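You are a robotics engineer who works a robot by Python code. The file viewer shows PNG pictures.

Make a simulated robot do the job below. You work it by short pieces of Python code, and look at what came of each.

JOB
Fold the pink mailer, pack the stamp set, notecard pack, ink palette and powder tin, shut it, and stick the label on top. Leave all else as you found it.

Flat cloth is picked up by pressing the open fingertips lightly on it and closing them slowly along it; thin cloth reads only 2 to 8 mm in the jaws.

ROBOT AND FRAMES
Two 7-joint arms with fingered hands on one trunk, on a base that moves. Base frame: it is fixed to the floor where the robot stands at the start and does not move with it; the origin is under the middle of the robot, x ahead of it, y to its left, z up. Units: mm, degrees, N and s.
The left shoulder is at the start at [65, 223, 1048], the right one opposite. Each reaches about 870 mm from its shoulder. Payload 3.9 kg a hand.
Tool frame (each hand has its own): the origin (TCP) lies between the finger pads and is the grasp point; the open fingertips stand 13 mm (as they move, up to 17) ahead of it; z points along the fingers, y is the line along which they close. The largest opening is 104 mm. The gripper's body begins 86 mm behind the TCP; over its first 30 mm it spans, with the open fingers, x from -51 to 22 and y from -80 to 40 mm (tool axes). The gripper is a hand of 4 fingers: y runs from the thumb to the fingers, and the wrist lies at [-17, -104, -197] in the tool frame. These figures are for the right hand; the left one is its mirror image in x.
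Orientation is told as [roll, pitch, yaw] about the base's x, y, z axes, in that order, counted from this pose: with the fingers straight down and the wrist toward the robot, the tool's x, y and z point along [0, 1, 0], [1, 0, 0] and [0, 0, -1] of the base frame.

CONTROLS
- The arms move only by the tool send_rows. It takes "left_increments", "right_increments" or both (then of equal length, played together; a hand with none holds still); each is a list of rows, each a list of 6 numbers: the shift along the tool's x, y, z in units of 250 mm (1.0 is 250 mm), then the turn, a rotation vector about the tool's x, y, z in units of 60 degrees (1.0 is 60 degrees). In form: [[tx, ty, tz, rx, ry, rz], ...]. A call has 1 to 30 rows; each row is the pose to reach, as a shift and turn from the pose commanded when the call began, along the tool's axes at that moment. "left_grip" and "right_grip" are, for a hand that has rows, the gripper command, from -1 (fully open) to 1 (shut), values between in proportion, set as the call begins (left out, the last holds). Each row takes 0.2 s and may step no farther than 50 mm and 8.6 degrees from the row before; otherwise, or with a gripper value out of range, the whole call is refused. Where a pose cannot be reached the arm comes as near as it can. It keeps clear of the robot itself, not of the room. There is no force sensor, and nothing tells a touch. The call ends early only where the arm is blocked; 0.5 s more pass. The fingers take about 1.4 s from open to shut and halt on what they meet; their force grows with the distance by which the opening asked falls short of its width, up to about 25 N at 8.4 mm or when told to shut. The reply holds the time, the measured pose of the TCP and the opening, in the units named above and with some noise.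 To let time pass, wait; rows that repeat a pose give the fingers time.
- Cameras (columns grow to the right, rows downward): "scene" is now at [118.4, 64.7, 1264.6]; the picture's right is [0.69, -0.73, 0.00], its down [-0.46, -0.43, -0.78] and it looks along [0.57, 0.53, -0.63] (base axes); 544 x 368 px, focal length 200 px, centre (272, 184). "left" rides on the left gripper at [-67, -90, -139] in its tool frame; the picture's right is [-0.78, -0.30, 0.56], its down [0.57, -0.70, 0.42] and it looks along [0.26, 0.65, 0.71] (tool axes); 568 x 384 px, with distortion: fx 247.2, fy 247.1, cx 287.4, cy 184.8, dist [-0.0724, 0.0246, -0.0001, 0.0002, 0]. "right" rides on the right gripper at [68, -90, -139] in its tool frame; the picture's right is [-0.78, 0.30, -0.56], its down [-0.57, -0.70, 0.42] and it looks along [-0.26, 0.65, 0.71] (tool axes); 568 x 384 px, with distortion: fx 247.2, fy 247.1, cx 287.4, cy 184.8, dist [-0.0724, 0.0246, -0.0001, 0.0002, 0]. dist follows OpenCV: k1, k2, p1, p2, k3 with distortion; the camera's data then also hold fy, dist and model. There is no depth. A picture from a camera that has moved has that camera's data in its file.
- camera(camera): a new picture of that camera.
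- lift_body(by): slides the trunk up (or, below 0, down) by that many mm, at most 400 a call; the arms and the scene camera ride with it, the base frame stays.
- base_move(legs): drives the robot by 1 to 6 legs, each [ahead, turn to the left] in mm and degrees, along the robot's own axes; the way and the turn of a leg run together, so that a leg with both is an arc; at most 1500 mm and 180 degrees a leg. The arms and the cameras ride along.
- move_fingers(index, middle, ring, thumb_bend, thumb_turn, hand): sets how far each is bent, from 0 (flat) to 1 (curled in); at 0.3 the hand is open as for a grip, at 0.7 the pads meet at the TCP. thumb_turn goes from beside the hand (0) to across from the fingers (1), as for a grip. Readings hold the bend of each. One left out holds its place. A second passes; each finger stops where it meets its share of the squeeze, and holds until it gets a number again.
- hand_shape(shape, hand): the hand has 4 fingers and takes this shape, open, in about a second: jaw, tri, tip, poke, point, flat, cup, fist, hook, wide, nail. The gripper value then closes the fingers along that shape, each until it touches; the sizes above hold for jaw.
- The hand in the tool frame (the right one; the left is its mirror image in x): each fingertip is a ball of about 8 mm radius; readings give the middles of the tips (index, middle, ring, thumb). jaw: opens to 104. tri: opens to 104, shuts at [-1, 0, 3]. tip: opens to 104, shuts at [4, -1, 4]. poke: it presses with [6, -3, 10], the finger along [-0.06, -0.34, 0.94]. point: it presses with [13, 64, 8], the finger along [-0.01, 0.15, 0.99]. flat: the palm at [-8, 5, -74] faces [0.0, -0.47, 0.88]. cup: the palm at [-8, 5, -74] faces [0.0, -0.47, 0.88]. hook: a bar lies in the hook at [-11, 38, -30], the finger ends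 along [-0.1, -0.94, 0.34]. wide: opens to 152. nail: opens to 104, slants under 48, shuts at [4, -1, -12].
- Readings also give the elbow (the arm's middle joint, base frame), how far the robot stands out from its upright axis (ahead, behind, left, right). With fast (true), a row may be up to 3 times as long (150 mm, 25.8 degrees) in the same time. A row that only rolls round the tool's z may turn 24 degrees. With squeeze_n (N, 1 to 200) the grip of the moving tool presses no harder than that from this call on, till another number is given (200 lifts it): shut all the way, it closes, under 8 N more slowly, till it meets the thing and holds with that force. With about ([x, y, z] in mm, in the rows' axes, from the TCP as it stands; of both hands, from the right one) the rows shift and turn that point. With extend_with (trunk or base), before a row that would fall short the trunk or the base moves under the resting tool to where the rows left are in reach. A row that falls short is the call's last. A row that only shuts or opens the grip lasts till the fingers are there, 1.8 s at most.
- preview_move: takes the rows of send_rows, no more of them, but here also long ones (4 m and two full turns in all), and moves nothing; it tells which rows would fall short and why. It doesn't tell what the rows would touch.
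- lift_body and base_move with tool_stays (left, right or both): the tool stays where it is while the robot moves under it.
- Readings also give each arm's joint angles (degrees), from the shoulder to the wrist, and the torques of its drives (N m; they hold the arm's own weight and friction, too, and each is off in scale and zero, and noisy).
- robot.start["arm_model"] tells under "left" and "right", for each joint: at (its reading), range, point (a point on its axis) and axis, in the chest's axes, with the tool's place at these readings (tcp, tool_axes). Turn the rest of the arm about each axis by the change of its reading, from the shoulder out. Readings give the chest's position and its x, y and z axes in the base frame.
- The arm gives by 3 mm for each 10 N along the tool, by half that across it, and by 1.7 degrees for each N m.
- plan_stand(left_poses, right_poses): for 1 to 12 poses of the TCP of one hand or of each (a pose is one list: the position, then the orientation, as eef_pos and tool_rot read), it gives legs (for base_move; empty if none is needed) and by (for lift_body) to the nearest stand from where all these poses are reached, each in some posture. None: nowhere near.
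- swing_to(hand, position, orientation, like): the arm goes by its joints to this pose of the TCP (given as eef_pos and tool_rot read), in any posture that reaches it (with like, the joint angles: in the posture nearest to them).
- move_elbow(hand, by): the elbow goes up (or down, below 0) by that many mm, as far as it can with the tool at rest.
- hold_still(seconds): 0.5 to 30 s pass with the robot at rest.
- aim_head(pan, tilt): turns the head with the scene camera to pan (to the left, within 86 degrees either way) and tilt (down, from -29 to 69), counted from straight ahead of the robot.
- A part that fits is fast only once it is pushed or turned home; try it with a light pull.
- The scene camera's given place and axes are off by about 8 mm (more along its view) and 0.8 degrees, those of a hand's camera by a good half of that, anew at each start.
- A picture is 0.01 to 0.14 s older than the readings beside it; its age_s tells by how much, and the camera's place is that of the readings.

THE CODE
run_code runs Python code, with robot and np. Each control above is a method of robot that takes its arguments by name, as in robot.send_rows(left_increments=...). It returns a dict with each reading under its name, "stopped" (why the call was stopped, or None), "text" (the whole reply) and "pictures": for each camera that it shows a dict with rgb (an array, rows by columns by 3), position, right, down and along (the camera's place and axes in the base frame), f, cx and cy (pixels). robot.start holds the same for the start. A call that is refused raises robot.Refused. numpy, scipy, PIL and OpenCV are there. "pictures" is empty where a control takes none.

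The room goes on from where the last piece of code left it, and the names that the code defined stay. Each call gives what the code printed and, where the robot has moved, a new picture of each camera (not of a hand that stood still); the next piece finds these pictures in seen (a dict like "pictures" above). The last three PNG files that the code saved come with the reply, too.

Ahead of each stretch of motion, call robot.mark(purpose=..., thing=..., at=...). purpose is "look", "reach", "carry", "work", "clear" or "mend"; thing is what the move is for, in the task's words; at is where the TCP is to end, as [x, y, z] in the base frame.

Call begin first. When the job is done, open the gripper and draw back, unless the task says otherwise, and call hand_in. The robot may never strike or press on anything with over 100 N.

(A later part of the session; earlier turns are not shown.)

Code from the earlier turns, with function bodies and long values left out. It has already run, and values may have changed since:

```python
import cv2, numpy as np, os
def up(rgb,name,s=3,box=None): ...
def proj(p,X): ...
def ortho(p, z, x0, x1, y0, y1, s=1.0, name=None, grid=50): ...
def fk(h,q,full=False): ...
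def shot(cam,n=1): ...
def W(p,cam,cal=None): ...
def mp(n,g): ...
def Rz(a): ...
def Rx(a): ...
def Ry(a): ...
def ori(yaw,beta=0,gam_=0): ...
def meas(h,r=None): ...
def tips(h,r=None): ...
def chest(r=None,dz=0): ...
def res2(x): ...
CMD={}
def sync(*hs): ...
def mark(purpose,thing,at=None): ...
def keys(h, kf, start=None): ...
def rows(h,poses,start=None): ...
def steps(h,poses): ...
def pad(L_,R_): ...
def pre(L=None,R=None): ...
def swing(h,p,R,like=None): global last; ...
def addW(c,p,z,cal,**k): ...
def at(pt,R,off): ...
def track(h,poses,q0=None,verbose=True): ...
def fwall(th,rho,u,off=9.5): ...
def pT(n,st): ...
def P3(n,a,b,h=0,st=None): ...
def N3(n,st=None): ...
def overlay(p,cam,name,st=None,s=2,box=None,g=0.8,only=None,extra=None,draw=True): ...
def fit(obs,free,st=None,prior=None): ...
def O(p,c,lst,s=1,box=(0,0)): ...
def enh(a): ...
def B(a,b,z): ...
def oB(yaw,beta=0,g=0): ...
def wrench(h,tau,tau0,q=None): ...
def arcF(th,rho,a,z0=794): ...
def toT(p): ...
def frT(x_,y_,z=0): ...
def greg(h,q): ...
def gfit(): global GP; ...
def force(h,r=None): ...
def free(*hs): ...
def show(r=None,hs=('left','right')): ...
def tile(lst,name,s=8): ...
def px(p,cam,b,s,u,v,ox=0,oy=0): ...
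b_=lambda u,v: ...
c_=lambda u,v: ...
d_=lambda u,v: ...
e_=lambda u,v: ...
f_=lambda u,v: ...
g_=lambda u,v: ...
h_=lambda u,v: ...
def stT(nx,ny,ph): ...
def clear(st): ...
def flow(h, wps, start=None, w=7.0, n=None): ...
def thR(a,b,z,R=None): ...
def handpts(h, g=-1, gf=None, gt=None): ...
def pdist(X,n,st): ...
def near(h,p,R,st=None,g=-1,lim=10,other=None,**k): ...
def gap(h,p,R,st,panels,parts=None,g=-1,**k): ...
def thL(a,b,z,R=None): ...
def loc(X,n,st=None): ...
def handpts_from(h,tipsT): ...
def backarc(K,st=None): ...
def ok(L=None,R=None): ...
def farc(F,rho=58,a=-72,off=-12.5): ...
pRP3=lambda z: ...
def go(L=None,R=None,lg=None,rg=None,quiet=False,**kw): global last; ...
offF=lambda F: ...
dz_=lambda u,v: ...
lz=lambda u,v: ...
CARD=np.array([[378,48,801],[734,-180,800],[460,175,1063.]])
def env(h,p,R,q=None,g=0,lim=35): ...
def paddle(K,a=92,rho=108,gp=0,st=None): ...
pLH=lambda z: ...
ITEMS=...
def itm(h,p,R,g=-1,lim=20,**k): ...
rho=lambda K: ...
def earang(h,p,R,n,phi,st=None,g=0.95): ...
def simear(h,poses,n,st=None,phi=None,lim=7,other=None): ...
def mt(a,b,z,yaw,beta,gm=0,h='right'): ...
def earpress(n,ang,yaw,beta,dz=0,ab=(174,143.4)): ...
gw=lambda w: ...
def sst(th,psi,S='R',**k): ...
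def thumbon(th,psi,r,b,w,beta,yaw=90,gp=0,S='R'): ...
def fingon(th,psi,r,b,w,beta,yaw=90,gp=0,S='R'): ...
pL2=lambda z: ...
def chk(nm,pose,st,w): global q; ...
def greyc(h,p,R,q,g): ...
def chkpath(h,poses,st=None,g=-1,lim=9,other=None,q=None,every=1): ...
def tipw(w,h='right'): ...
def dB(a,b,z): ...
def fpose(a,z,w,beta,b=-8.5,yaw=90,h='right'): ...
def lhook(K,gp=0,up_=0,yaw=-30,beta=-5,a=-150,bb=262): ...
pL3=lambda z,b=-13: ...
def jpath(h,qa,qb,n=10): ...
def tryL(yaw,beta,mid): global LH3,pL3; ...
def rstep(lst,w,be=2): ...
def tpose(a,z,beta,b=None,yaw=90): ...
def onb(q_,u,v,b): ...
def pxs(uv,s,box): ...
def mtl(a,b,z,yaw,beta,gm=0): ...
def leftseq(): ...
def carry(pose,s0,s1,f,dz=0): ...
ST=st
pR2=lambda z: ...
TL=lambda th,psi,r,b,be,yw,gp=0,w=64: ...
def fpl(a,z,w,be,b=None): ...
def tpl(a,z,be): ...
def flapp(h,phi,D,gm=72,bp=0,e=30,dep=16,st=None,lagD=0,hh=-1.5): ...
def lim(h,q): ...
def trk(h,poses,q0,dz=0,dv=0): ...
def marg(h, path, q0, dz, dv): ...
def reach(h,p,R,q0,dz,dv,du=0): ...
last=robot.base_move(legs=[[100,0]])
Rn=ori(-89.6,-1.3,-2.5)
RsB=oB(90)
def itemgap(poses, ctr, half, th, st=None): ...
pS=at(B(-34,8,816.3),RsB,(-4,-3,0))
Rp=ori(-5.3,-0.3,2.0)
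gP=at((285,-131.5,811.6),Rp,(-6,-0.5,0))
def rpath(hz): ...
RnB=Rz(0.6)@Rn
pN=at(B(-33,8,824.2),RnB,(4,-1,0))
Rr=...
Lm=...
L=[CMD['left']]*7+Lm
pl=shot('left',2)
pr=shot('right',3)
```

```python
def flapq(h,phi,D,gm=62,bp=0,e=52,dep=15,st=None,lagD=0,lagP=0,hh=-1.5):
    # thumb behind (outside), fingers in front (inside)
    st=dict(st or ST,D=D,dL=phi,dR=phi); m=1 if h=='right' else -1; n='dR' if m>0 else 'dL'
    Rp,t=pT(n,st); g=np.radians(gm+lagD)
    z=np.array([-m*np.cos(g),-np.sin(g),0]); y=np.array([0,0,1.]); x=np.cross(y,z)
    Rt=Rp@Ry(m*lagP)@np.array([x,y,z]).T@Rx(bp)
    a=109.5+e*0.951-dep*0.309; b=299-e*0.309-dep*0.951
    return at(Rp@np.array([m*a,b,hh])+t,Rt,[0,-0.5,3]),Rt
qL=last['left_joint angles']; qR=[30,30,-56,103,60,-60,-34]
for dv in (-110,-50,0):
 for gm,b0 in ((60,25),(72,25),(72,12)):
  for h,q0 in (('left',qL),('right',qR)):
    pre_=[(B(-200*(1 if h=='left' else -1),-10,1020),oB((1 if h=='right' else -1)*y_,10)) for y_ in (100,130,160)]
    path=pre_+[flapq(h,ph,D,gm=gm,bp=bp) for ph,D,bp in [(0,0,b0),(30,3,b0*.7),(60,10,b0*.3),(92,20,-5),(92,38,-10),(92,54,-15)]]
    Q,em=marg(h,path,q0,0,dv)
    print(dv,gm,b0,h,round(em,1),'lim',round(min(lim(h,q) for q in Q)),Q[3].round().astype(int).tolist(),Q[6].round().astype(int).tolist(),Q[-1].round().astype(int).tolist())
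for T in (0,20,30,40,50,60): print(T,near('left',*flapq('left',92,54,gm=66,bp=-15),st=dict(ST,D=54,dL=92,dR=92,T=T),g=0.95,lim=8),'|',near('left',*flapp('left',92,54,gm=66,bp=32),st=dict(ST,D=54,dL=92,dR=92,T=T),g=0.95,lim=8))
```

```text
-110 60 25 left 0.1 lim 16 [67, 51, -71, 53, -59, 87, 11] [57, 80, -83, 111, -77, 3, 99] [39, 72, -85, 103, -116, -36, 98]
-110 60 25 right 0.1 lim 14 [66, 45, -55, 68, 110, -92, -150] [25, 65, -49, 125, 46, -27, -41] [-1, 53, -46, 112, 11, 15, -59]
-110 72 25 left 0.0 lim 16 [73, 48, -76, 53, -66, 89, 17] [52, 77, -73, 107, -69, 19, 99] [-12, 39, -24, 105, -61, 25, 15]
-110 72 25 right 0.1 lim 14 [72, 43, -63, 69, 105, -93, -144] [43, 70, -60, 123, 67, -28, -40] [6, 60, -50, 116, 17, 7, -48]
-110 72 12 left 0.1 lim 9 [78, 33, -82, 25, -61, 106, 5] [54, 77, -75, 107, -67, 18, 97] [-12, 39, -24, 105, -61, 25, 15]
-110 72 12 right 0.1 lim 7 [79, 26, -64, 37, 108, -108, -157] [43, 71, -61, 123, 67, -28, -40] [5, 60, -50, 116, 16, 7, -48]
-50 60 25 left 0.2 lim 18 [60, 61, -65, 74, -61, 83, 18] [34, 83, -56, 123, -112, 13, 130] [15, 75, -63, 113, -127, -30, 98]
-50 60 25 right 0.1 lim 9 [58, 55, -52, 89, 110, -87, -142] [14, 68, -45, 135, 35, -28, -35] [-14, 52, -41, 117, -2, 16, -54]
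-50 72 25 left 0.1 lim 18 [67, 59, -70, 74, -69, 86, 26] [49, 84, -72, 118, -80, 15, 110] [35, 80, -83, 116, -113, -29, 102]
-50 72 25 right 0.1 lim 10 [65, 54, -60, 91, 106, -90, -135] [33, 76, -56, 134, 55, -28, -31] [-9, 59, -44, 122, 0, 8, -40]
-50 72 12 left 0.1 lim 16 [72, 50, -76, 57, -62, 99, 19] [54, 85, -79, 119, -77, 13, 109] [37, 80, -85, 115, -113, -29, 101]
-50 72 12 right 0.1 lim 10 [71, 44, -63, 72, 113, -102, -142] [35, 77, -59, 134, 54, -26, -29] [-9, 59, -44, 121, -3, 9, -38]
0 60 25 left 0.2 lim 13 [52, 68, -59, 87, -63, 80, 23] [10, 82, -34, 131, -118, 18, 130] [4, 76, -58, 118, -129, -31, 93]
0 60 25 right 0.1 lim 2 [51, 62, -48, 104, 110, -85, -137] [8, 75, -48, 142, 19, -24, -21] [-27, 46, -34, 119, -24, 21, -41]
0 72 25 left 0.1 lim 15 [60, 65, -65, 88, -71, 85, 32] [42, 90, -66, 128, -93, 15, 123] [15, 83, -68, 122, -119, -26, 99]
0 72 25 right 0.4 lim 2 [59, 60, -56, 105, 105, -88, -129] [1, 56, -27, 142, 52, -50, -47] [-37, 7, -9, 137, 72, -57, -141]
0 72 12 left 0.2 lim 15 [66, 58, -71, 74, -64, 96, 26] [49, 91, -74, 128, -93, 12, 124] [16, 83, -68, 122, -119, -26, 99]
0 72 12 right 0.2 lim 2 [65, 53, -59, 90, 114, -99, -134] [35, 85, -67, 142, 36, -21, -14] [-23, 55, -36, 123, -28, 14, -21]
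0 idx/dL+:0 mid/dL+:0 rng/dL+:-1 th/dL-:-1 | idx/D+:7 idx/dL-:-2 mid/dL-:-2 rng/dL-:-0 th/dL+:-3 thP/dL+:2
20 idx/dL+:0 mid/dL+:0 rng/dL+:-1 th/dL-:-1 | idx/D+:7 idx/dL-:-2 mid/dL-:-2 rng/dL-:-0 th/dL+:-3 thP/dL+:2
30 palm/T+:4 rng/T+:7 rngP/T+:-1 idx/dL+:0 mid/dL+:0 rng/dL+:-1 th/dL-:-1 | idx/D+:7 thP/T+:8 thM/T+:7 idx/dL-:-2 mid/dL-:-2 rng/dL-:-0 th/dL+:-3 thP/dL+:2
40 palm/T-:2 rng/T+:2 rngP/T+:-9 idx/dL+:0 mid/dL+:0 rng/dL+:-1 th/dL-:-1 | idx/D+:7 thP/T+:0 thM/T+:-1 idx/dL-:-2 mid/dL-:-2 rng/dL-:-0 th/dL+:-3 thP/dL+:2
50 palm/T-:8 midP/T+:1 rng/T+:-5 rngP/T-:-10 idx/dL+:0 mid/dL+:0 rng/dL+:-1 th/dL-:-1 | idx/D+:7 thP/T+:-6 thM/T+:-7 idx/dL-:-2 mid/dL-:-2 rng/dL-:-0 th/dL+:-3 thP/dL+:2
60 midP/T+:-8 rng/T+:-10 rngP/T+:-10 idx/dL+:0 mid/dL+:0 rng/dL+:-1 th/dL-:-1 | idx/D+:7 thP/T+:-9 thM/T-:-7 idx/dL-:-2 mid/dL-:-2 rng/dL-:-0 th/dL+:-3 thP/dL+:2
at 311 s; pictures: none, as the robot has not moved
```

```python
Rp=ori(-5.5,-0.3,2.0); gP=at((286,-130.3,811.6),Rp,(-6,-0.5,0))
L=[(pN,RnB),(pN+[0,0,2],RnB)]+flow('left',[(pN+[0,0,30],RnB,28),(pN+[-5,-2,80],RnB,28),((-90,45,940),ori(-96,2),36),((-205,50,975),ori(-112,8),40)],start=(pN+[0,0,2],RnB))
Rr=flow('right',[(gP+[0,0,6],Rp,10),(gP,Rp,4)])
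chkpath('left',L,g=gw(88),lim=14,every=2)
if ok(L=L,R=Rr):
    mark('reach','ink palette',gP)
    go(L=L,R=Rr,lg=gw(88),rg=gw(57)); print(tips('right').round(1).tolist())
    go(R=[(gP,Rp)]*4,rg=1,squeeze_n=10); print(tips('right').round(1).tolist(),last['right_fingertips'])
    pr=shot('right',2); up(pr['rgb'],'r.png',2); ps=shot('scene',4); overlay(ps,'scene','s.png',s=6,box=(190,130,390,300),draw=False)
```

```text
0 [-32   4  21] [27, 42, -48, 88, -96, 58, 119] idx/B+:11 mid/B+:11 rng/B+:13 th/B+:11 wrist/dL+:13 mid/table:14 th/table:14   
2 [-32   4  51] [28, 45, -47, 92, -95, 60, 123]    
4 [-37   2 101] [31, 49, -44, 99, -93, 63, 128]    
6 [-100    0  137] [30, 58, -40, 103, -86, 69, 119]    
8 [-158    2  159] [30, 66, -38, 103, -80, 76, 108]    
10 [-214    7  172] [30, 71, -37, 100, -76, 82, 95]    
steps {'left': (np.float64(40.7), np.float64(4.3)), 'right': (np.float64(8.3), np.float64(0.1))} 11
every row is in reach
left fingertips at the last pose, as now bent (base frame): [[559.0, 390.0, 966.0], [557.0, 412.0, 966.0], [557.0, 434.0, 970.0], [468.0, 397.0, 980.0]]
right fingertips at the last pose, as now bent (base frame): [[1004.0, 483.0, 808.0], [1025.0, 490.0, 807.0], [1047.0, 497.0, 811.0], [1048.0, 391.0, 808.0]]
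t 313.9 stopped: None
  left [-206.    49.9  977.1] err [-1.  -0.1  2.1] [0.1 0.2 0.2] w 87.2 q [28, 69, -33, 100, -79, 85, 96] F [-0.  -0.3  0.1]
  right [ 281.3 -128.5  812.5] err [1.2 0.7 0.7] [ 0.5 -0.1  0.2] w 56.2 q [-57, 25, -18, 138, -9, -40, 28] F [-1.6 -2.6 -2.6]
[[274.1, -92.0, 809.7], [295.3, -93.2, 808.8], [317.4, -94.6, 811.6], [278.0, -165.8, 808.7]]
t 315.2 stopped: None
  right [ 281.2 -128.8  812.6] err [1.1 0.4 0.8] [ 0.2 -0.   0.2] w 41.1 q [-57, 25, -18, 138, -9, -41, 28] F [-1.6 -2.5 -1.2]
[[274.2, -102.3, 808.7], [294.5, -105.3, 808.5], [315.1, -106.6, 811.8], [277.7, -161.1, 809.4]] [[9.3, 25.7, 4.5], [-11.2, 24.6, 3.9], [-31.7, 25.2, -0.1], [0.4, -32.5, 2.9]]
at 315 s; pictures: scene, right, left, r.png, s.png
```

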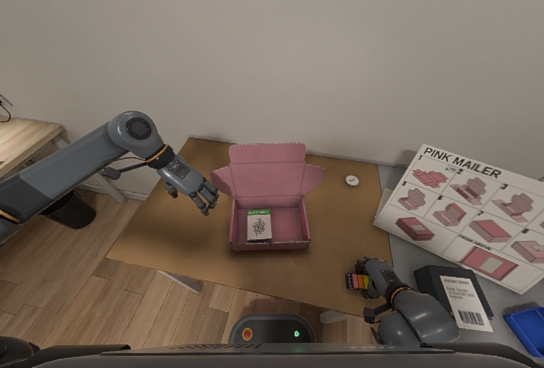

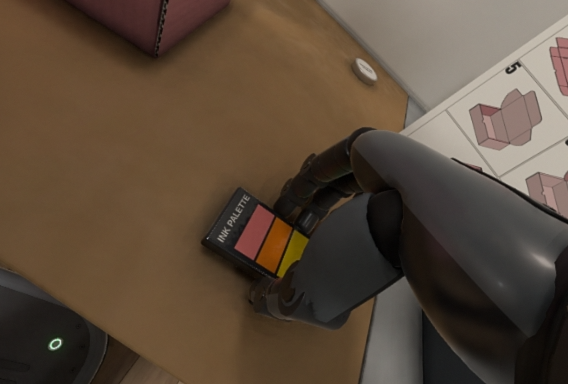

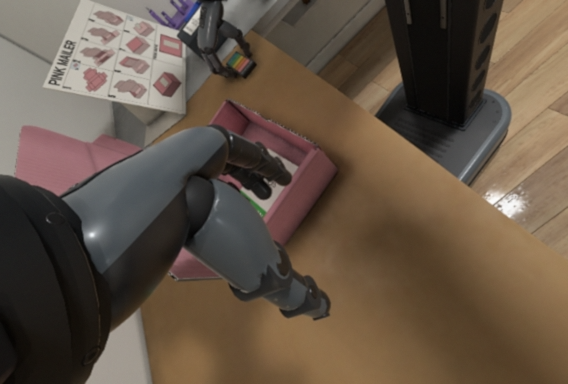

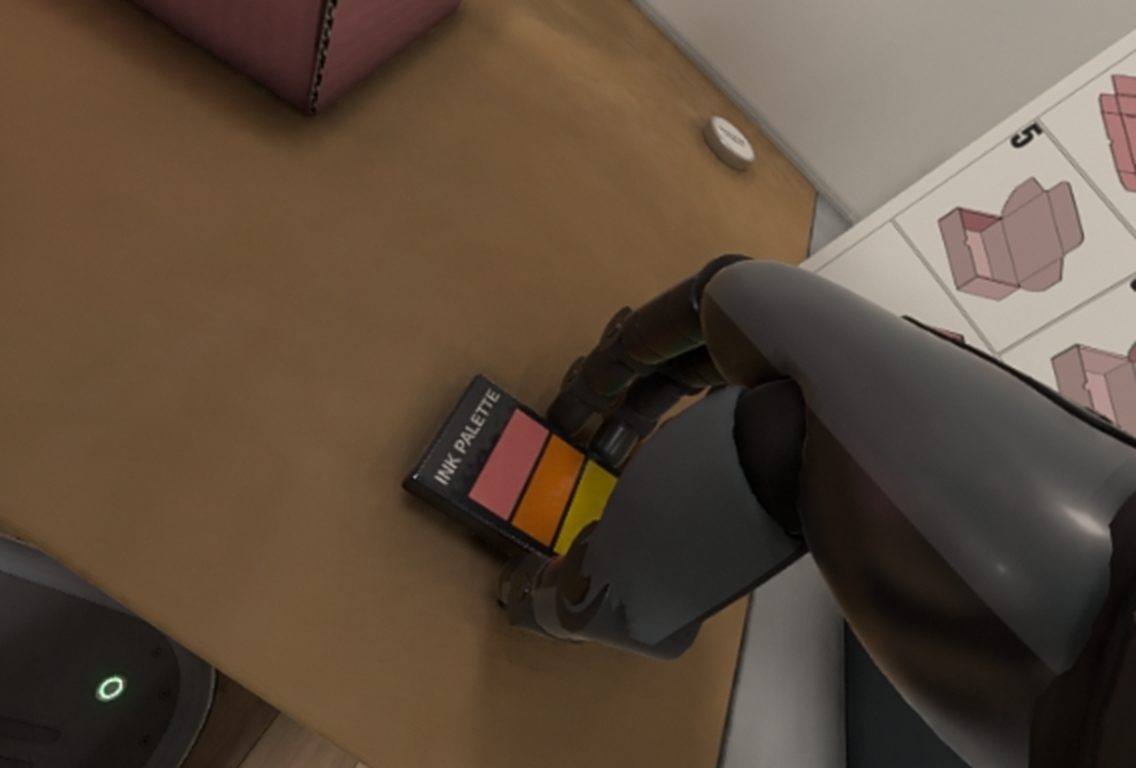

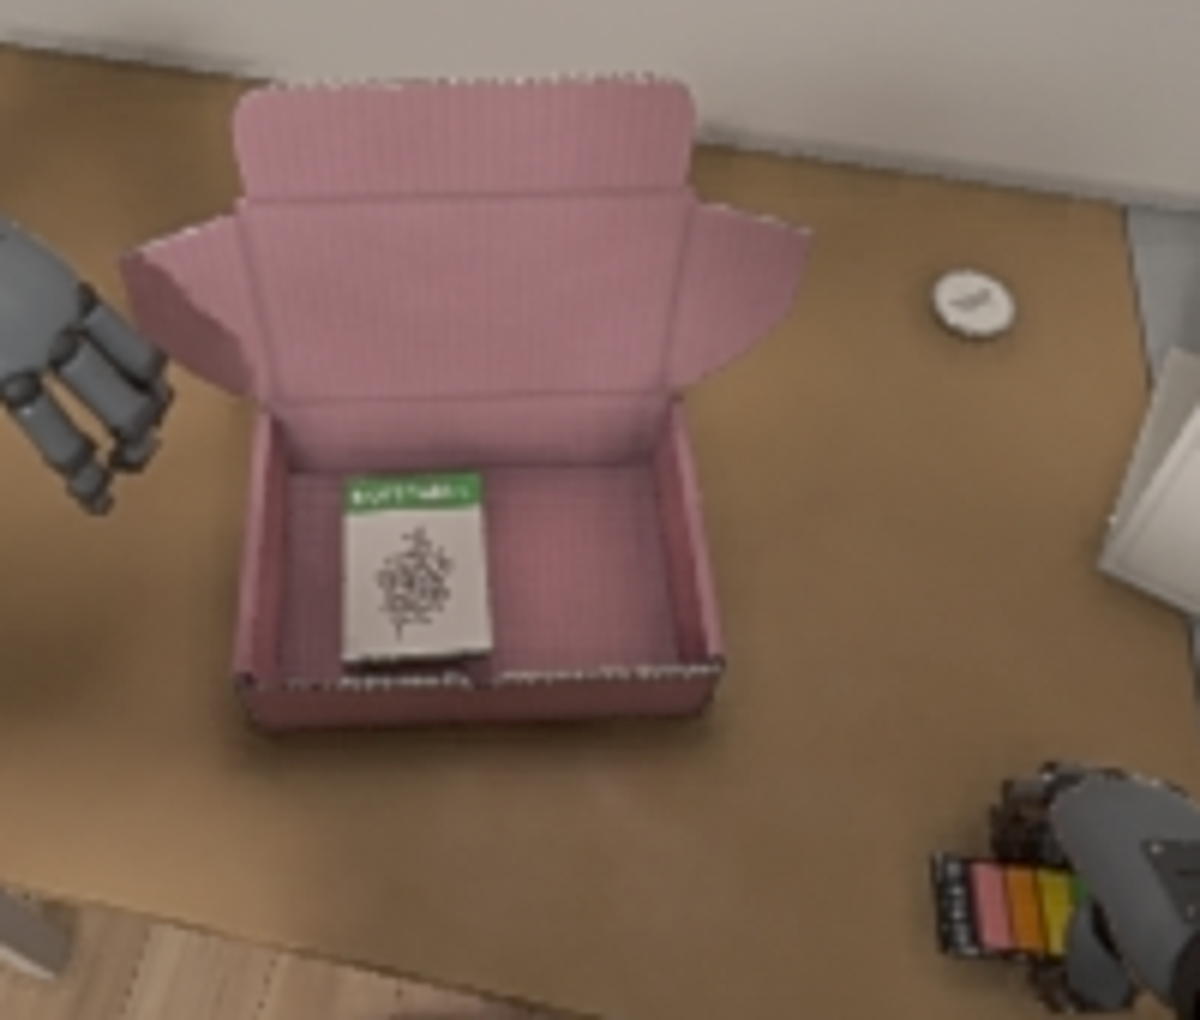

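```python
RpB=oB(90,-0.3,2.0); pP=at(B(59,8,814.8),RpB,(-5,-3.7,0))
Rr=flow('right',[(gP+[0,2,8],Rp,8),(gP+[-2,22,28],ori(2,0,2),22),((270,-50,862),ori(20,0,2),30),((215,25,902),ori(55,0,2),32),((125,46,910),oB(82,0,2),32),(pP+[4,0,84],RpB,26),(pP+[0,0,48],RpB,22),(pP+[0,0,12],RpB,20),(pP+[0,0,3],RpB,9),(pP,RpB,3)])
chkpath('right',Rr,g=gw(44),lim=16,every=2)
print(itemgap(Rr,(-5,-3.7,12.5),(51,23),10))
if ok(R=Rr):
    mark('carry','ink palette into the mailer',pP)
    go(R=Rr[:2]); 
    if last['right_gripper_width']>37:
        go(R=Rr[2:]); print(last['right_fingertips'])
    pr=shot('right',2); overlay(pr,'right','r.png',s=2,g=.65,draw=False)
```

```text
0 [ 268 -180   12] [-57, 25, -18, 138, -9, -41, 28] idx/table:3 mid/table:3 rng/table:5 th/table:4  th/pal:-3 
2 [ 267 -172   26] [-56, 31, -17, 141, -5, -43, 28]   th/pal:5 
4 [ 264 -142   45] [-48, 48, -16, 142, 5, -44, 31]    
6 [ 259 -102   59] [-37, 61, -15, 141, 22, -43, 26]    
8 [248 -71  74] [-26, 72, -17, 139, 37, -40, 18]    
10 [229 -45  89] [-11, 78, -24, 137, 54, -39, 7]    
12 [205 -26  99] [3, 77, -31, 134, 68, -44, -8]    
14 [164 -12 104] [15, 70, -37, 130, 76, -52, -21]    
16 [116  -3 107] [26, 61, -43, 124, 81, -60, -31]    
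18 [ 71   2 102] [31, 53, -48, 120, 79, -62, -32]    
20 [56  3 81] [32, 50, -51, 116, 78, -62, -35]    
22 [55  3 40] [31, 47, -54, 112, 76, -59, -38] th/eFR+:15 thP/eFR+:14 th/eKR+:15 thP/eKR+:14 thP/oR+:14 th/sR+:15 thP/sR-:9 thM/sR-:14 th/iR-:10 thP/iR-:7 thM/iR-:14   
24 [55  3 15] [30, 46, -55, 108, 75, -57, -41] idx/B+:4 mid/B+:3 rng/B+:5 th/B+:5 th/eFR+:15 thP/eFR+:11 thM/eFR+:11 th/eKR+:15 thP/eKR+:12 thM/eKR+:12 thP/oR+:11 thM/oR+:10 thP/sR+:6 thM/sR+:5 th/iR-:10 thP/iR-:4 thM/iR-:3 idx/table:7 mid/table:6 rng/table:8 th/table:8   
25 [55  3 12] [30, 45, -56, 108, 75, -57, -41] idx/B+:1 mid/B+:-0 rng/B+:2 th/B+:2 th/eFR+:15 thP/eFR+:10 thM/eFR+:10 th/eKR+:15 thP/eKR+:12 thM/eKR+:11 thP/oR+:11 thM/oR+:10 thP/sR+:6 thM/sR+:5 th/iR-:10 thP/iR-:4 thM/iR-:3 idx/table:4 mid/table:3 rng/table:5 th/table:5   
oR:127 oR:126 oR:122 oR:115 oR:106 oR:96 oR:89 oR:83 oR:76 oR:69 oR:61 oR:52 oR:44 oR:32 sR:21 sR:20 sR:19 sR:17 sR:18 D:25 K:24 K:22 K:21 B:9 B:0 B:0
steps {'right': (np.float64(26.0), np.float64(7.0))} 26
every row is in reach
right fingertips at the last pose, as now bent (base frame): [[741.0, 494.0, 812.0], [732.0, 512.0, 811.0], [724.0, 532.0, 814.0], [790.0, 528.0, 812.0]]
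t 316.0 stopped: None
  right [ 281.2 -126.9  820.7] err [1.1 0.3 0.9] [0.1 0.1 0.1] w 38.6 q [-57, 25, -18, 139, -9, -42, 28] F [-1.4 -3.6  4.1]
t 321.2 stopped: None
  right [ 64.5  50.7 815.6] err [-0.2 -0.3  0.6] [0.3 0.  0.1] w 38.5 q [25, 42, -50, 108, 71, -62, -43] F [ 0.  -1.   0.6]
[[9.0, 25.1, 4.5], [-11.6, 25.1, 3.9], [-31.7, 25.2, -0.1], [0.2, -31.5, 3.0]]
at 321 s; pictures: scene, right, r.png
```

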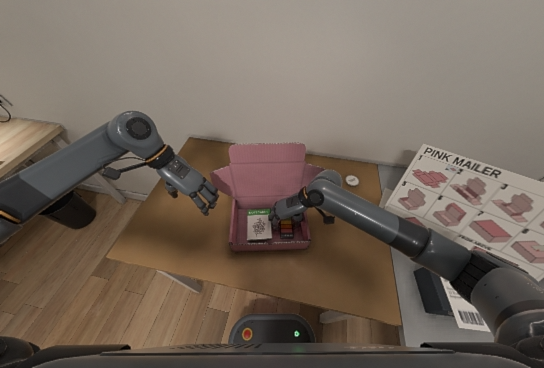

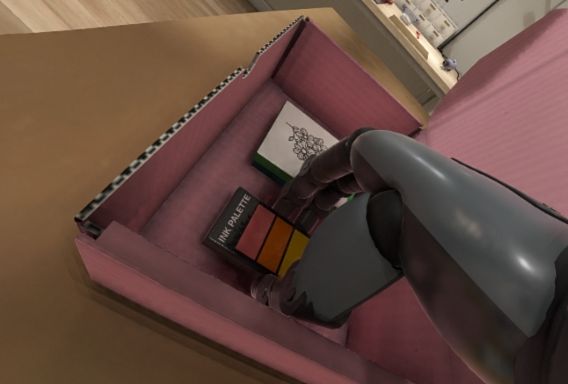

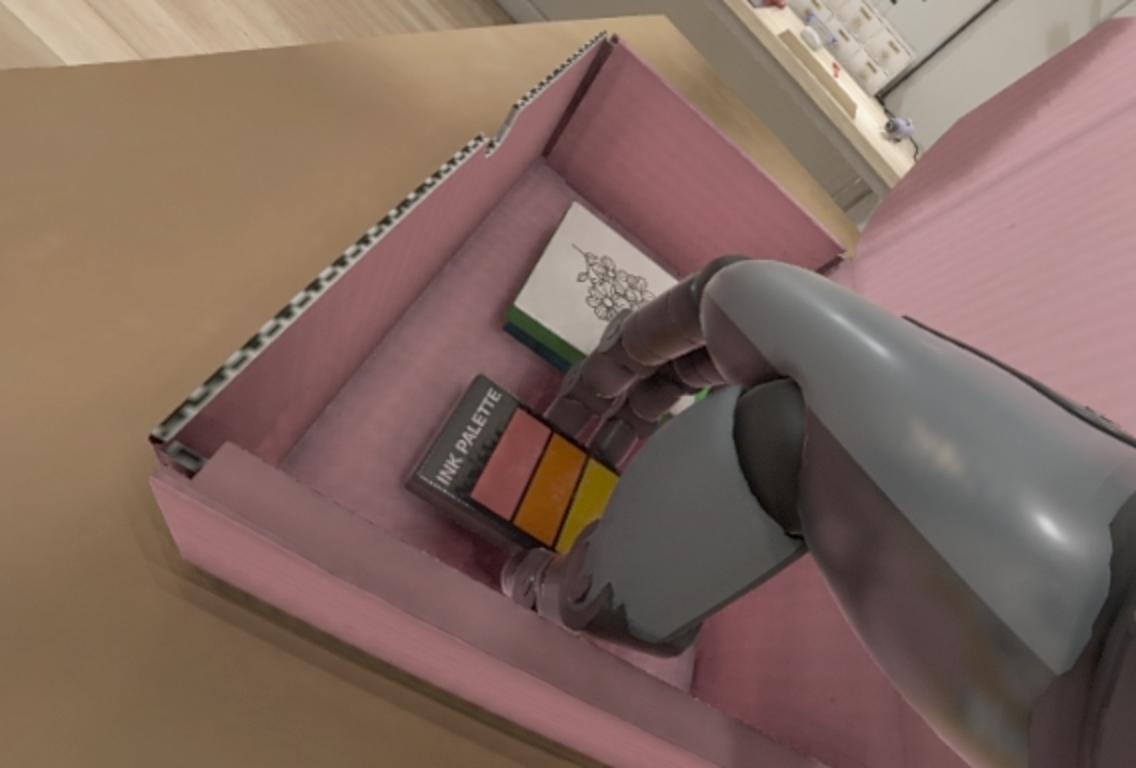

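```python
ITEMS.pop('pal',None)
Rt=ori(-8,-0.3,1.0); gT=at((350,245.5,812),Rt,(1.5,-0.5,0))
st0=(pP+[-1,0,2],RpB)
Rr=[(pP,RpB),st0]+flow('right',[(pP+[-3,0,30],RpB,28),(pP+[0,-2,84],RpB,28),((150,44,908),oB(66),32),((262,70,903),ori(28),32),((320,170,875),ori(0),36),(gT+[0,-3,34],Rt,30)],start=st0)
chkpath('right',Rr,g=gw(54),lim=16,every=2)
print(ok(R=Rr))
```

```text
0 [55  3 12] [25, 42, -50, 107, 72, -62, -43] idx/B+:1 mid/B+:0 rng/B+:2 th/B+:2 th/eFR+:12 thP/eFR+:8 thM/eFR+:9 th/eKR+:11 thP/eKR+:10 thM/eKR+:10 th/oR+:13 thP/oR+:10 thM/oR+:9 thP/sR+:5 thM/sR+:4 th/iR-:6 thP/iR-:3 thM/iR-:2 idx/table:4 mid/table:3 rng/table:5 th/table:5   
2 [53  3 25] [26, 42, -49, 109, 72, -63, -41] idx/B+:14 mid/B+:13 rng/B+:16 th/B+:15 th/eFR+:14 thP/eFR+:12 th/eKR+:14 thP/eKR+:13 th/oR+:16 thP/oR+:13 thM/oR+:12 thP/sR-:7 thM/sR-:7 th/iR-:9 thP/iR-:6 thM/iR-:6   
4 [53  2 72] [28, 45, -47, 115, 74, -66, -37] th/sR-:14 thP/sR-:16 th/iR-:13 thP/iR-:15   
6 [ 66  -1 100] [26, 49, -44, 122, 72, -66, -29]    
8 [116  -4 104] [17, 57, -38, 128, 67, -61, -20]    
10 [160  -5 105] [8, 63, -32, 132, 62, -56, -11]    
12 [199   1 104] [1, 65, -26, 132, 54, -53, 0]    
14 [236  12 102] [-5, 64, -22, 131, 47, -52, 11]    
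16 [269  34  96] [-5, 60, -20, 127, 38, -55, 22]    
18 [299  90  81] [3, 53, -23, 116, 30, -59, 32]    
20 [325 142  63] [11, 47, -25, 102, 26, -59, 37]    
22 [345 190  43] [19, 42, -27, 88, 25, -56, 38]    
steps {'right': (np.float64(34.6), np.float64(7.0))} 23
every row is in reach
right fingertips at the last pose, as now bent (base frame): [[926.0, 829.0, 843.0], [945.0, 834.0, 842.0], [966.0, 840.0, 846.0], [951.0, 777.0, 843.0]]
True
at 321 s; pictures: scene
```

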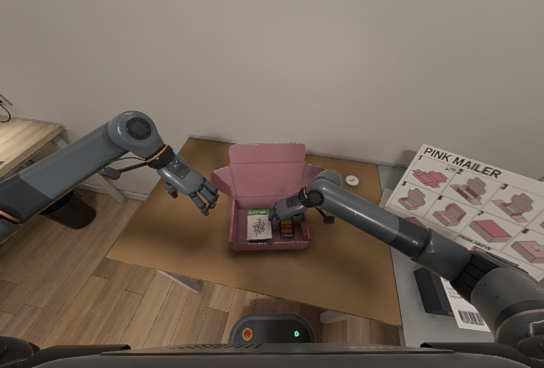

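```python
mark('clear','ink palette',Rr[6][0])
go(R=Rr[:7],rg=gw(52),quiet=True)
mark('reach','powder tin',gT)
go(R=Rr[7:],rg=gw(68))
pr=shot('right',3); up(pr['rgb'],'r.png',2); ortho(W(pr,'right'),815,290,410,190,300,5,'a.png',grid=10)
ps=shot('scene',4); overlay(ps,'scene','s.png',s=4.5,box=(190,120,460,310),draw=False)
print(env('right',*meas('right'),np.array(last['right_joint angles']),g=gw(68),lim=80))
```

```text
t 327.7 stopped: None
  right [352.7 243.2 847. ] err [1.2 0.4 1. ] [ 0.3 -0.  -0.1] w 68.6 q [18, 40, -25, 88, 24, -56, 36] F [-0.8 -2.6  1.7]
wrist/card:41
at 328 s; pictures: scene, right, r.png, a.png, s.png
```

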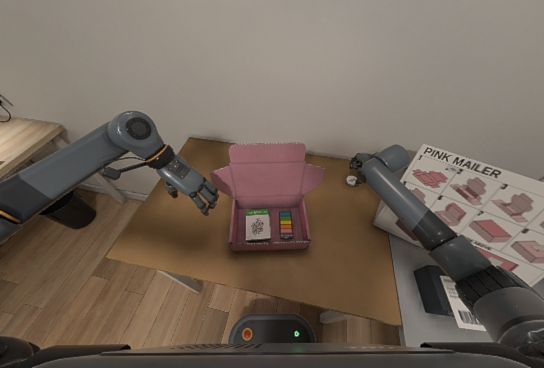

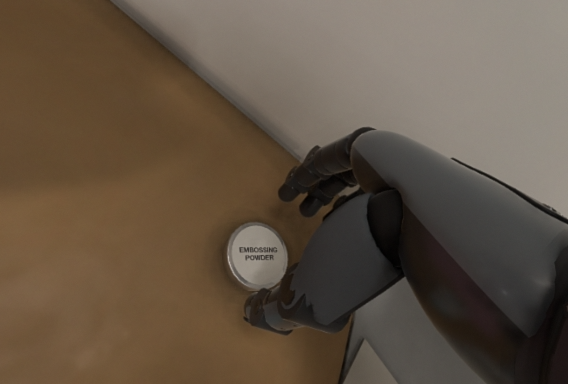

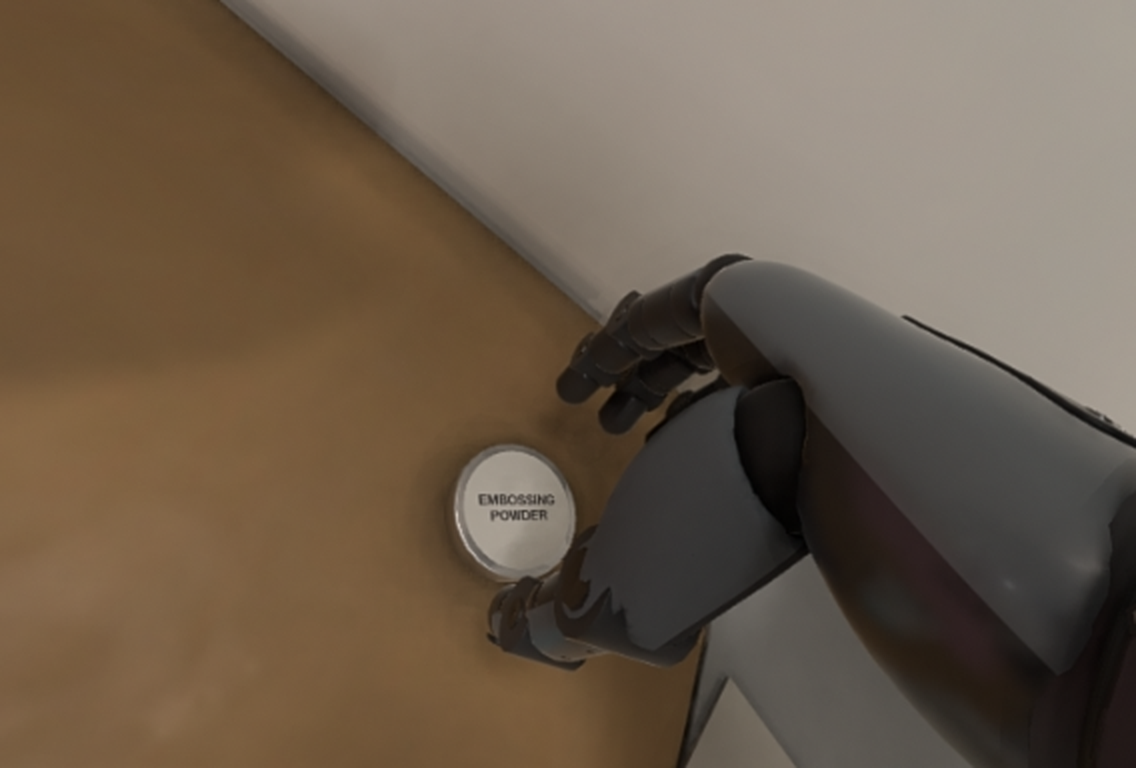

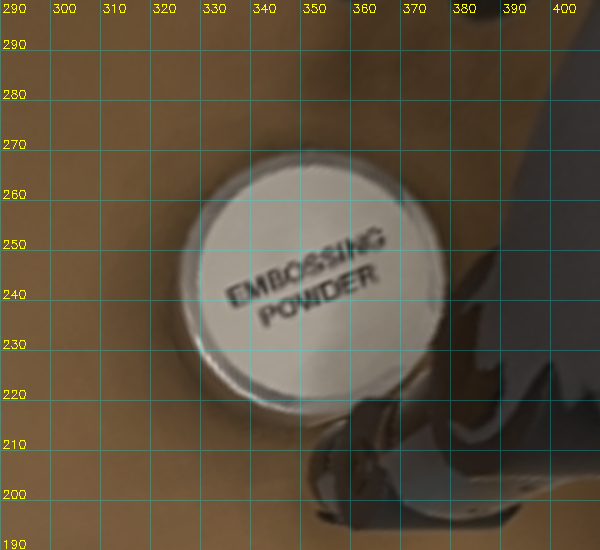

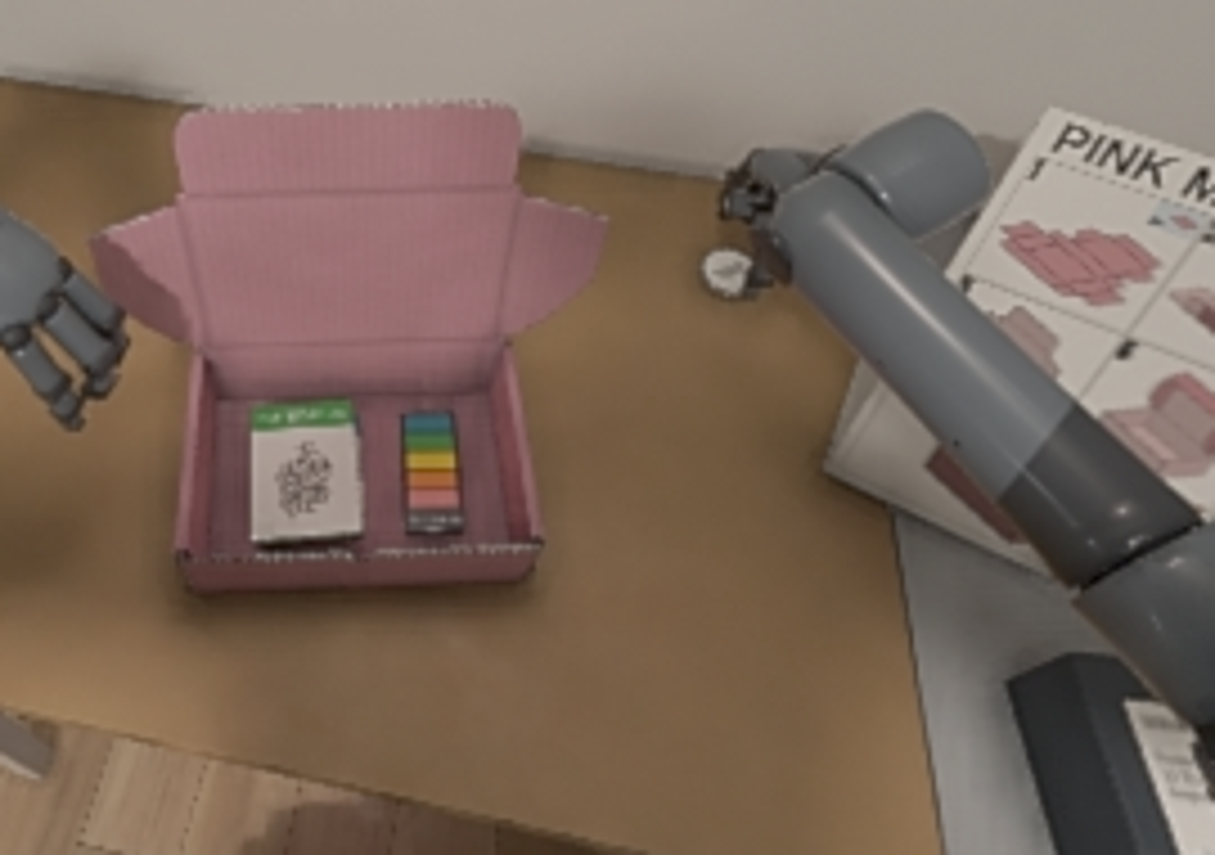

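```python
qs=W(ps,'scene'); c,A=chest(); qq=np.array(last['right_joint angles']); _,_,pts,axs=fk('right',qq,True)
wr=A@pts[5]+c; ax=A@axs[5]; print('wrist',wr.round(),'axis',ax.round(2))
for d in (-100,-80,-60,60,80,100): print(d,(wr+ax*d).round(),((proj(qs,wr+ax*d)-[190,120])*4.5).round())
print([((proj(qs,CARD[0]+(CARD[2]-CARD[0])*f)-[190,120])*4.5).round() for f in (0,.5,.8,1)],CARD)
def cardgap(X):
    e1=CARD[1]-CARD[0]; e2=CARD[2]-CARD[0]; l1,l2=np.linalg.norm(e1),np.linalg.norm(e2); e1,e2=e1/l1,e2/l2
    Y=X-CARD[0]; return np.linalg.norm(Y-e1*np.clip(Y@e1,0,l1)-e2*np.clip(Y@e2,0,l2))
for yw in (-8,-16,-24):
    R=ori(yw,-0.3,1); g=at((352.3,243.5,812),R,(1.5,-0.5,0)); q2=track('right',[(g,R)],qq,verbose=False); _,_,pts,axs=fk('right',q2,True)
    w2=A@pts[5]+c; a2=A@axs[5]; a2=a2*np.sign(a2[0]); print(yw,w2.round(),a2.round(2),[round(cardgap(w2+a2*d)) for d in (0,30,60,80)])
a2=ax*np.sign(ax[0]); print('now',[round(cardgap(wr+a2*d)) for d in (0,30,60,80)])
```

```text
wrist [ 358.  135. 1042.] axis [0.87 0.35 0.34]
-100 [ 271.  101. 1008.] [762. 259.]
-80 [ 288.  108. 1015.] [790. 244.]
-60 [ 305.  114. 1022.] [818. 228.]
60 [ 410.  156. 1063.] [988. 132.]
80 [ 428.  163. 1070.] [1016.  116.]
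100 [ 445.  170. 1077.] [1045.  100.]
[array([824., 475.]), array([926., 312.]), array([998., 197.]), array([1051.,  111.])] [[ 378.   48.  801.]
 [ 734. -180.  800.]
 [ 460.  175. 1063.]]
-8 [ 359.  137. 1008.] [0.87 0.35 0.34] [80, 58, 36, 22]
-16 [ 344.  137. 1008.] [0.84 0.34 0.41] [94, 74, 53, 40]
-24 [ 330.  139. 1008.] [0.81 0.33 0.47] [108, 89, 70, 58]
now [93, 71, 49, 34]
at 328 s; pictures: none, as the robot has not moved
```

```python
Rt=ori(-26,-0.3,1.0); gT=at((351.5,243.3,811.6),Rt,(1.5,-0.5,0))
Rr=flow('right',[(gT+[0,0,22],ori(-20,-0.3,1),12),(gT+[0,0,6],Rt,16),(gT,Rt,6)])
if ok(R=Rr):
    go(R=Rr); print(tips('right').round(1).tolist())
    go(R=[(gT,Rt)]*4,rg=1,squeeze_n=10); print(tips('right').round(1).tolist(),last['right_fingertips'])
    pr=shot('right',2); up(pr['rgb'],'r.png',2)
```

```text
steps {'right': (np.float64(16.0), np.float64(6.0))} 4
every row is in reach
right fingertips at the last pose, as now bent (base frame): [[933.0, 850.0, 809.0], [955.0, 849.0, 808.0], [977.0, 849.0, 812.0], [942.0, 765.0, 809.0]]
t 328.8 stopped: None
  right [353.3 242.5 813.7] err [ 0.2 -0.6  2.1] [ 0.4  0.3 -0.2] w 68.6 q [18, 32, -25, 81, 8, -60, 55] F [-1.2 -0.2 -0.7]
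[[362.4, 284.9, 809.5], [381.1, 274.2, 809.7], [401.7, 265.3, 813.8], [333.8, 204.1, 810.5]]
t 330.5 stopped: None
  right [352.9 242.2 813.6] err [-0.2 -0.9  2. ] [ 0.3  0.3 -0.1] w 44.1 q [18, 32, -25, 81, 8, -60, 55] F [-0.6 -0.6 -0.1]
[[358.3, 273.4, 810.3], [375.3, 262.6, 809.6], [392.8, 249.1, 812.7], [338.1, 212.2, 810.4]] [[8.8, 30.4, 3.7], [-11.2, 28.2, 3.9], [-32.8, 23.8, 0.3], [0.0, -33.4, 3.0]]
at 331 s; pictures: scene, right, r.png
```

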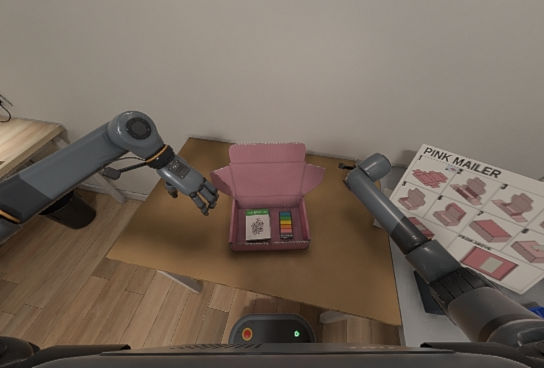

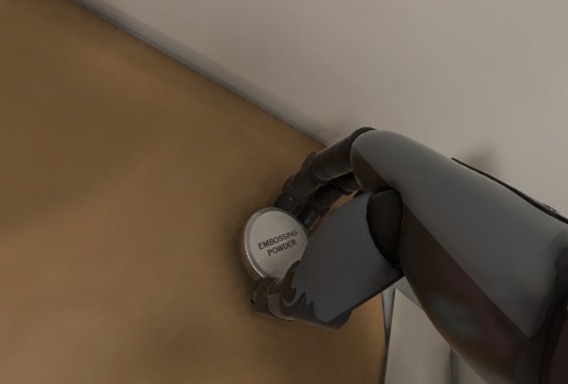

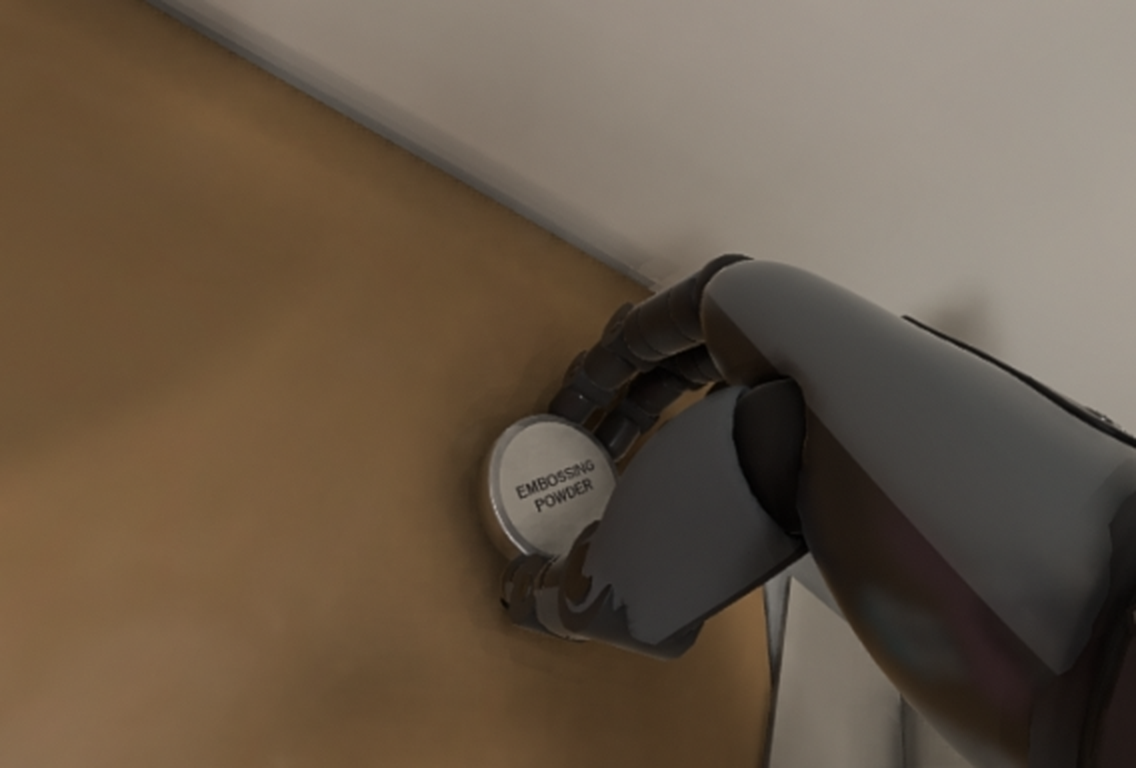

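```python
ITEMS.pop('tin',None)
RtB=oB(70,-0.3,1.0); pT_=at(B(-34,6,837.4),RtB,(1.5,-1.5,0))
Rr=flow('right',[(gT+[-1,-1,8],Rt,8),(gT+[-12,-16,30],ori(-24,0,1),22),((290,150,872),ori(-8,0,1),36),((225,55,905),ori(20,0,1),36),((110,44,912),ori(50,0,1),36),(pT_+[8,0,62],RtB,36),(pT_+[0,0,26],RtB,20),(pT_+[0,0,4],RtB,12),(pT_,RtB,4)])
chkpath('right',Rr,g=gw(50),lim=22,every=2,other=(*meas('left'),gw(88)))
print(itemgap(Rr,(1.5,-1.5,13.6),(26,26),10))
if ok(R=Rr):
    mark('carry','powder tin into the mailer',pT_)
    go(R=Rr[:2])
    if last['right_gripper_width']>38:
        go(R=Rr[2:]); print(last['right_fingertips'])
    pr=shot('right',2); overlay(pr,'right','r.png',s=2,g=.65,draw=False)
```

```text
0 [347 190  11] [19, 32, -25, 81, 8, -61, 55] idx/table:3 mid/table:2 rng/table:5 th/table:4   
2 [342 184  26] [18, 33, -25, 85, 9, -63, 54] idx/table:18 mid/table:18 rng/table:20 th/table:19   
4 [321 155  49] [13, 37, -24, 97, 12, -66, 50]    
6 [282  98  69] [4, 41, -24, 113, 14, -67, 45]    
8 [250  41  89] [-4, 48, -23, 126, 21, -65, 36]    
10 [216   4 102] [-7, 53, -24, 134, 28, -62, 27]    
12 [174  -2 106] [-2, 54, -29, 135, 33, -61, 20]    
14 [127  -5 109] [6, 53, -35, 134, 39, -62, 13]    
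16 [ 67  -3 108] [15, 47, -43, 130, 42, -64, 7]    
18 [ -8   6 102] [26, 38, -51, 122, 45, -65, 2] rng/D+:21 rngP/D+:21   
20 [-32   8  80] [29, 34, -55, 116, 47, -62, -4] palm/D+:22 rng/D+:20 rngP/D+:20   
22 [-35   8  47] [27, 33, -57, 112, 45, -59, -5] rng/K+:19 rngP/K+:20 palm/D+:20 rng/D+:18 rngP/D+:18   
24 [-35   8  34] [27, 32, -58, 110, 44, -57, -6] rng/K+:17 rngP/K+:17 palm/D+:19 rng/D+:17 rngP/D+:17   
dR:211 dR:207 dR:197 dR:181 dR:158 dR:131 dR:110 dR:94 dR:76 dR:73 oR:62 oR:43 sR:26 sR:20 sR:21 sR:21 sR:22 D:49 D:45 D:44 K:43 K:42 B:33 B:24 B:20
steps {'right': (np.float64(40.3), np.float64(7.0))} 25
every row is in reach
right fingertips at the last pose, as now bent (base frame): [[648.0, 467.0, 834.0], [648.0, 488.0, 834.0], [650.0, 509.0, 837.0], [710.0, 482.0, 835.0]]
t 331.3 stopped: None
  right [352.8 242.  820.1] err [ 0.7 -0.1  0.5] [ 0.2  0.2 -0.1] w 42.9 q [18, 32, -25, 82, 8, -62, 55] F [-1.1 -0.7  0.7]
t 336.4 stopped: None
  right [-25.   55.3 837.2] err [ 0.5  1.  -0.2] [0.4 0.2 0.1] w 42.3 q [26, 32, -57, 110, 44, -57, -7] F [ 0.9 -2.2  1.8]
[[8.4, 29.1, 3.8], [-11.6, 27.3, 4.0], [-30.3, 22.3, -0.3], [0.0, -33.6, 2.8]]
at 336 s; pictures: scene, right, r.png
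```

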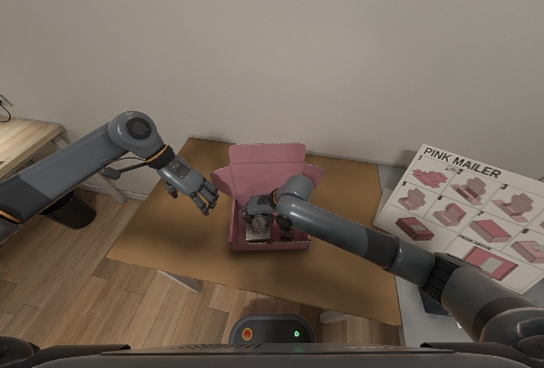

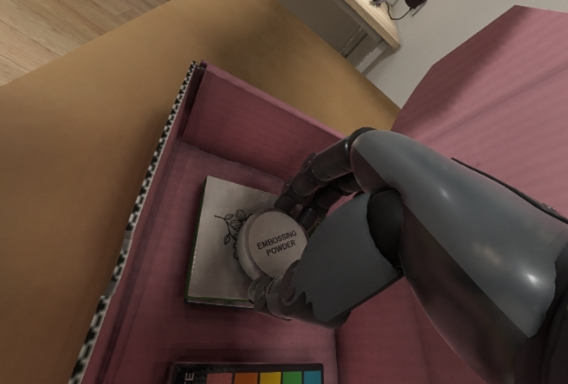

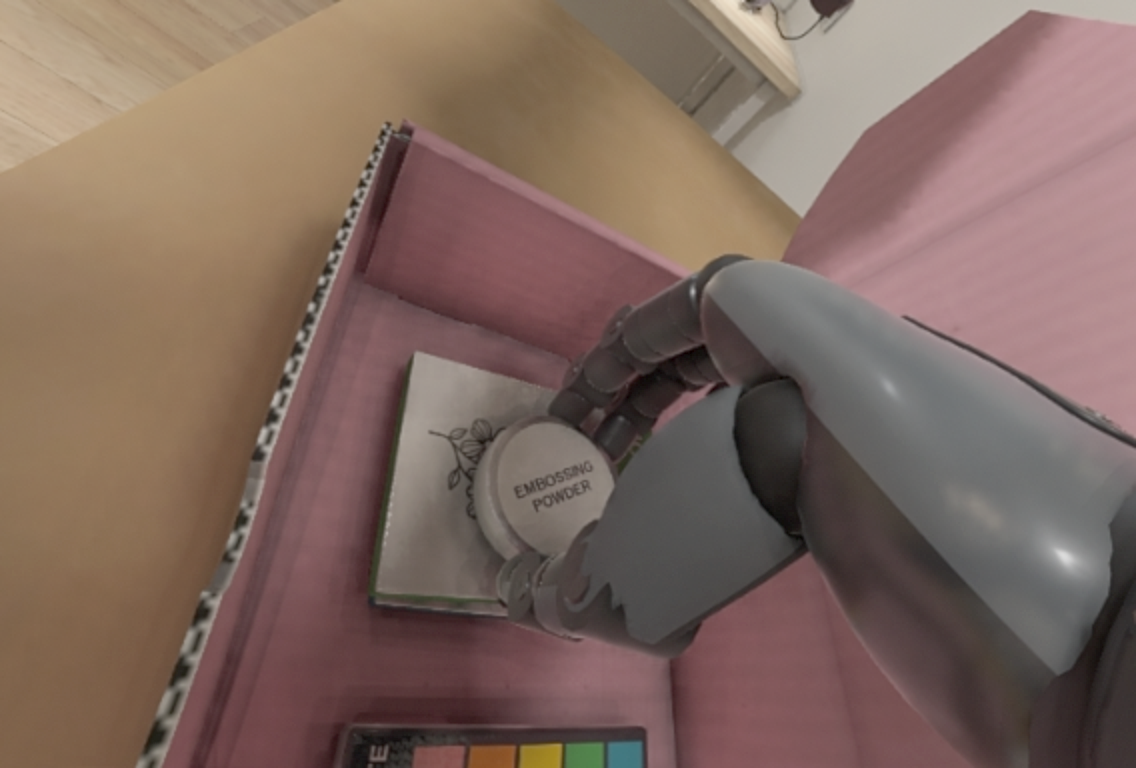

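```python
pr=shot('right',8)
overlay(pr,'right','r.png',s=9,box=(165,50,305,195),g=.55,draw=False)
overlay(pr,'right','r2.png',s=9,box=(165,50,305,195),g=.55,only=['iL','B','sL'])
qr=W(pr,'right')
```

```text
at 336 s; pictures: r.png, r2.png
```

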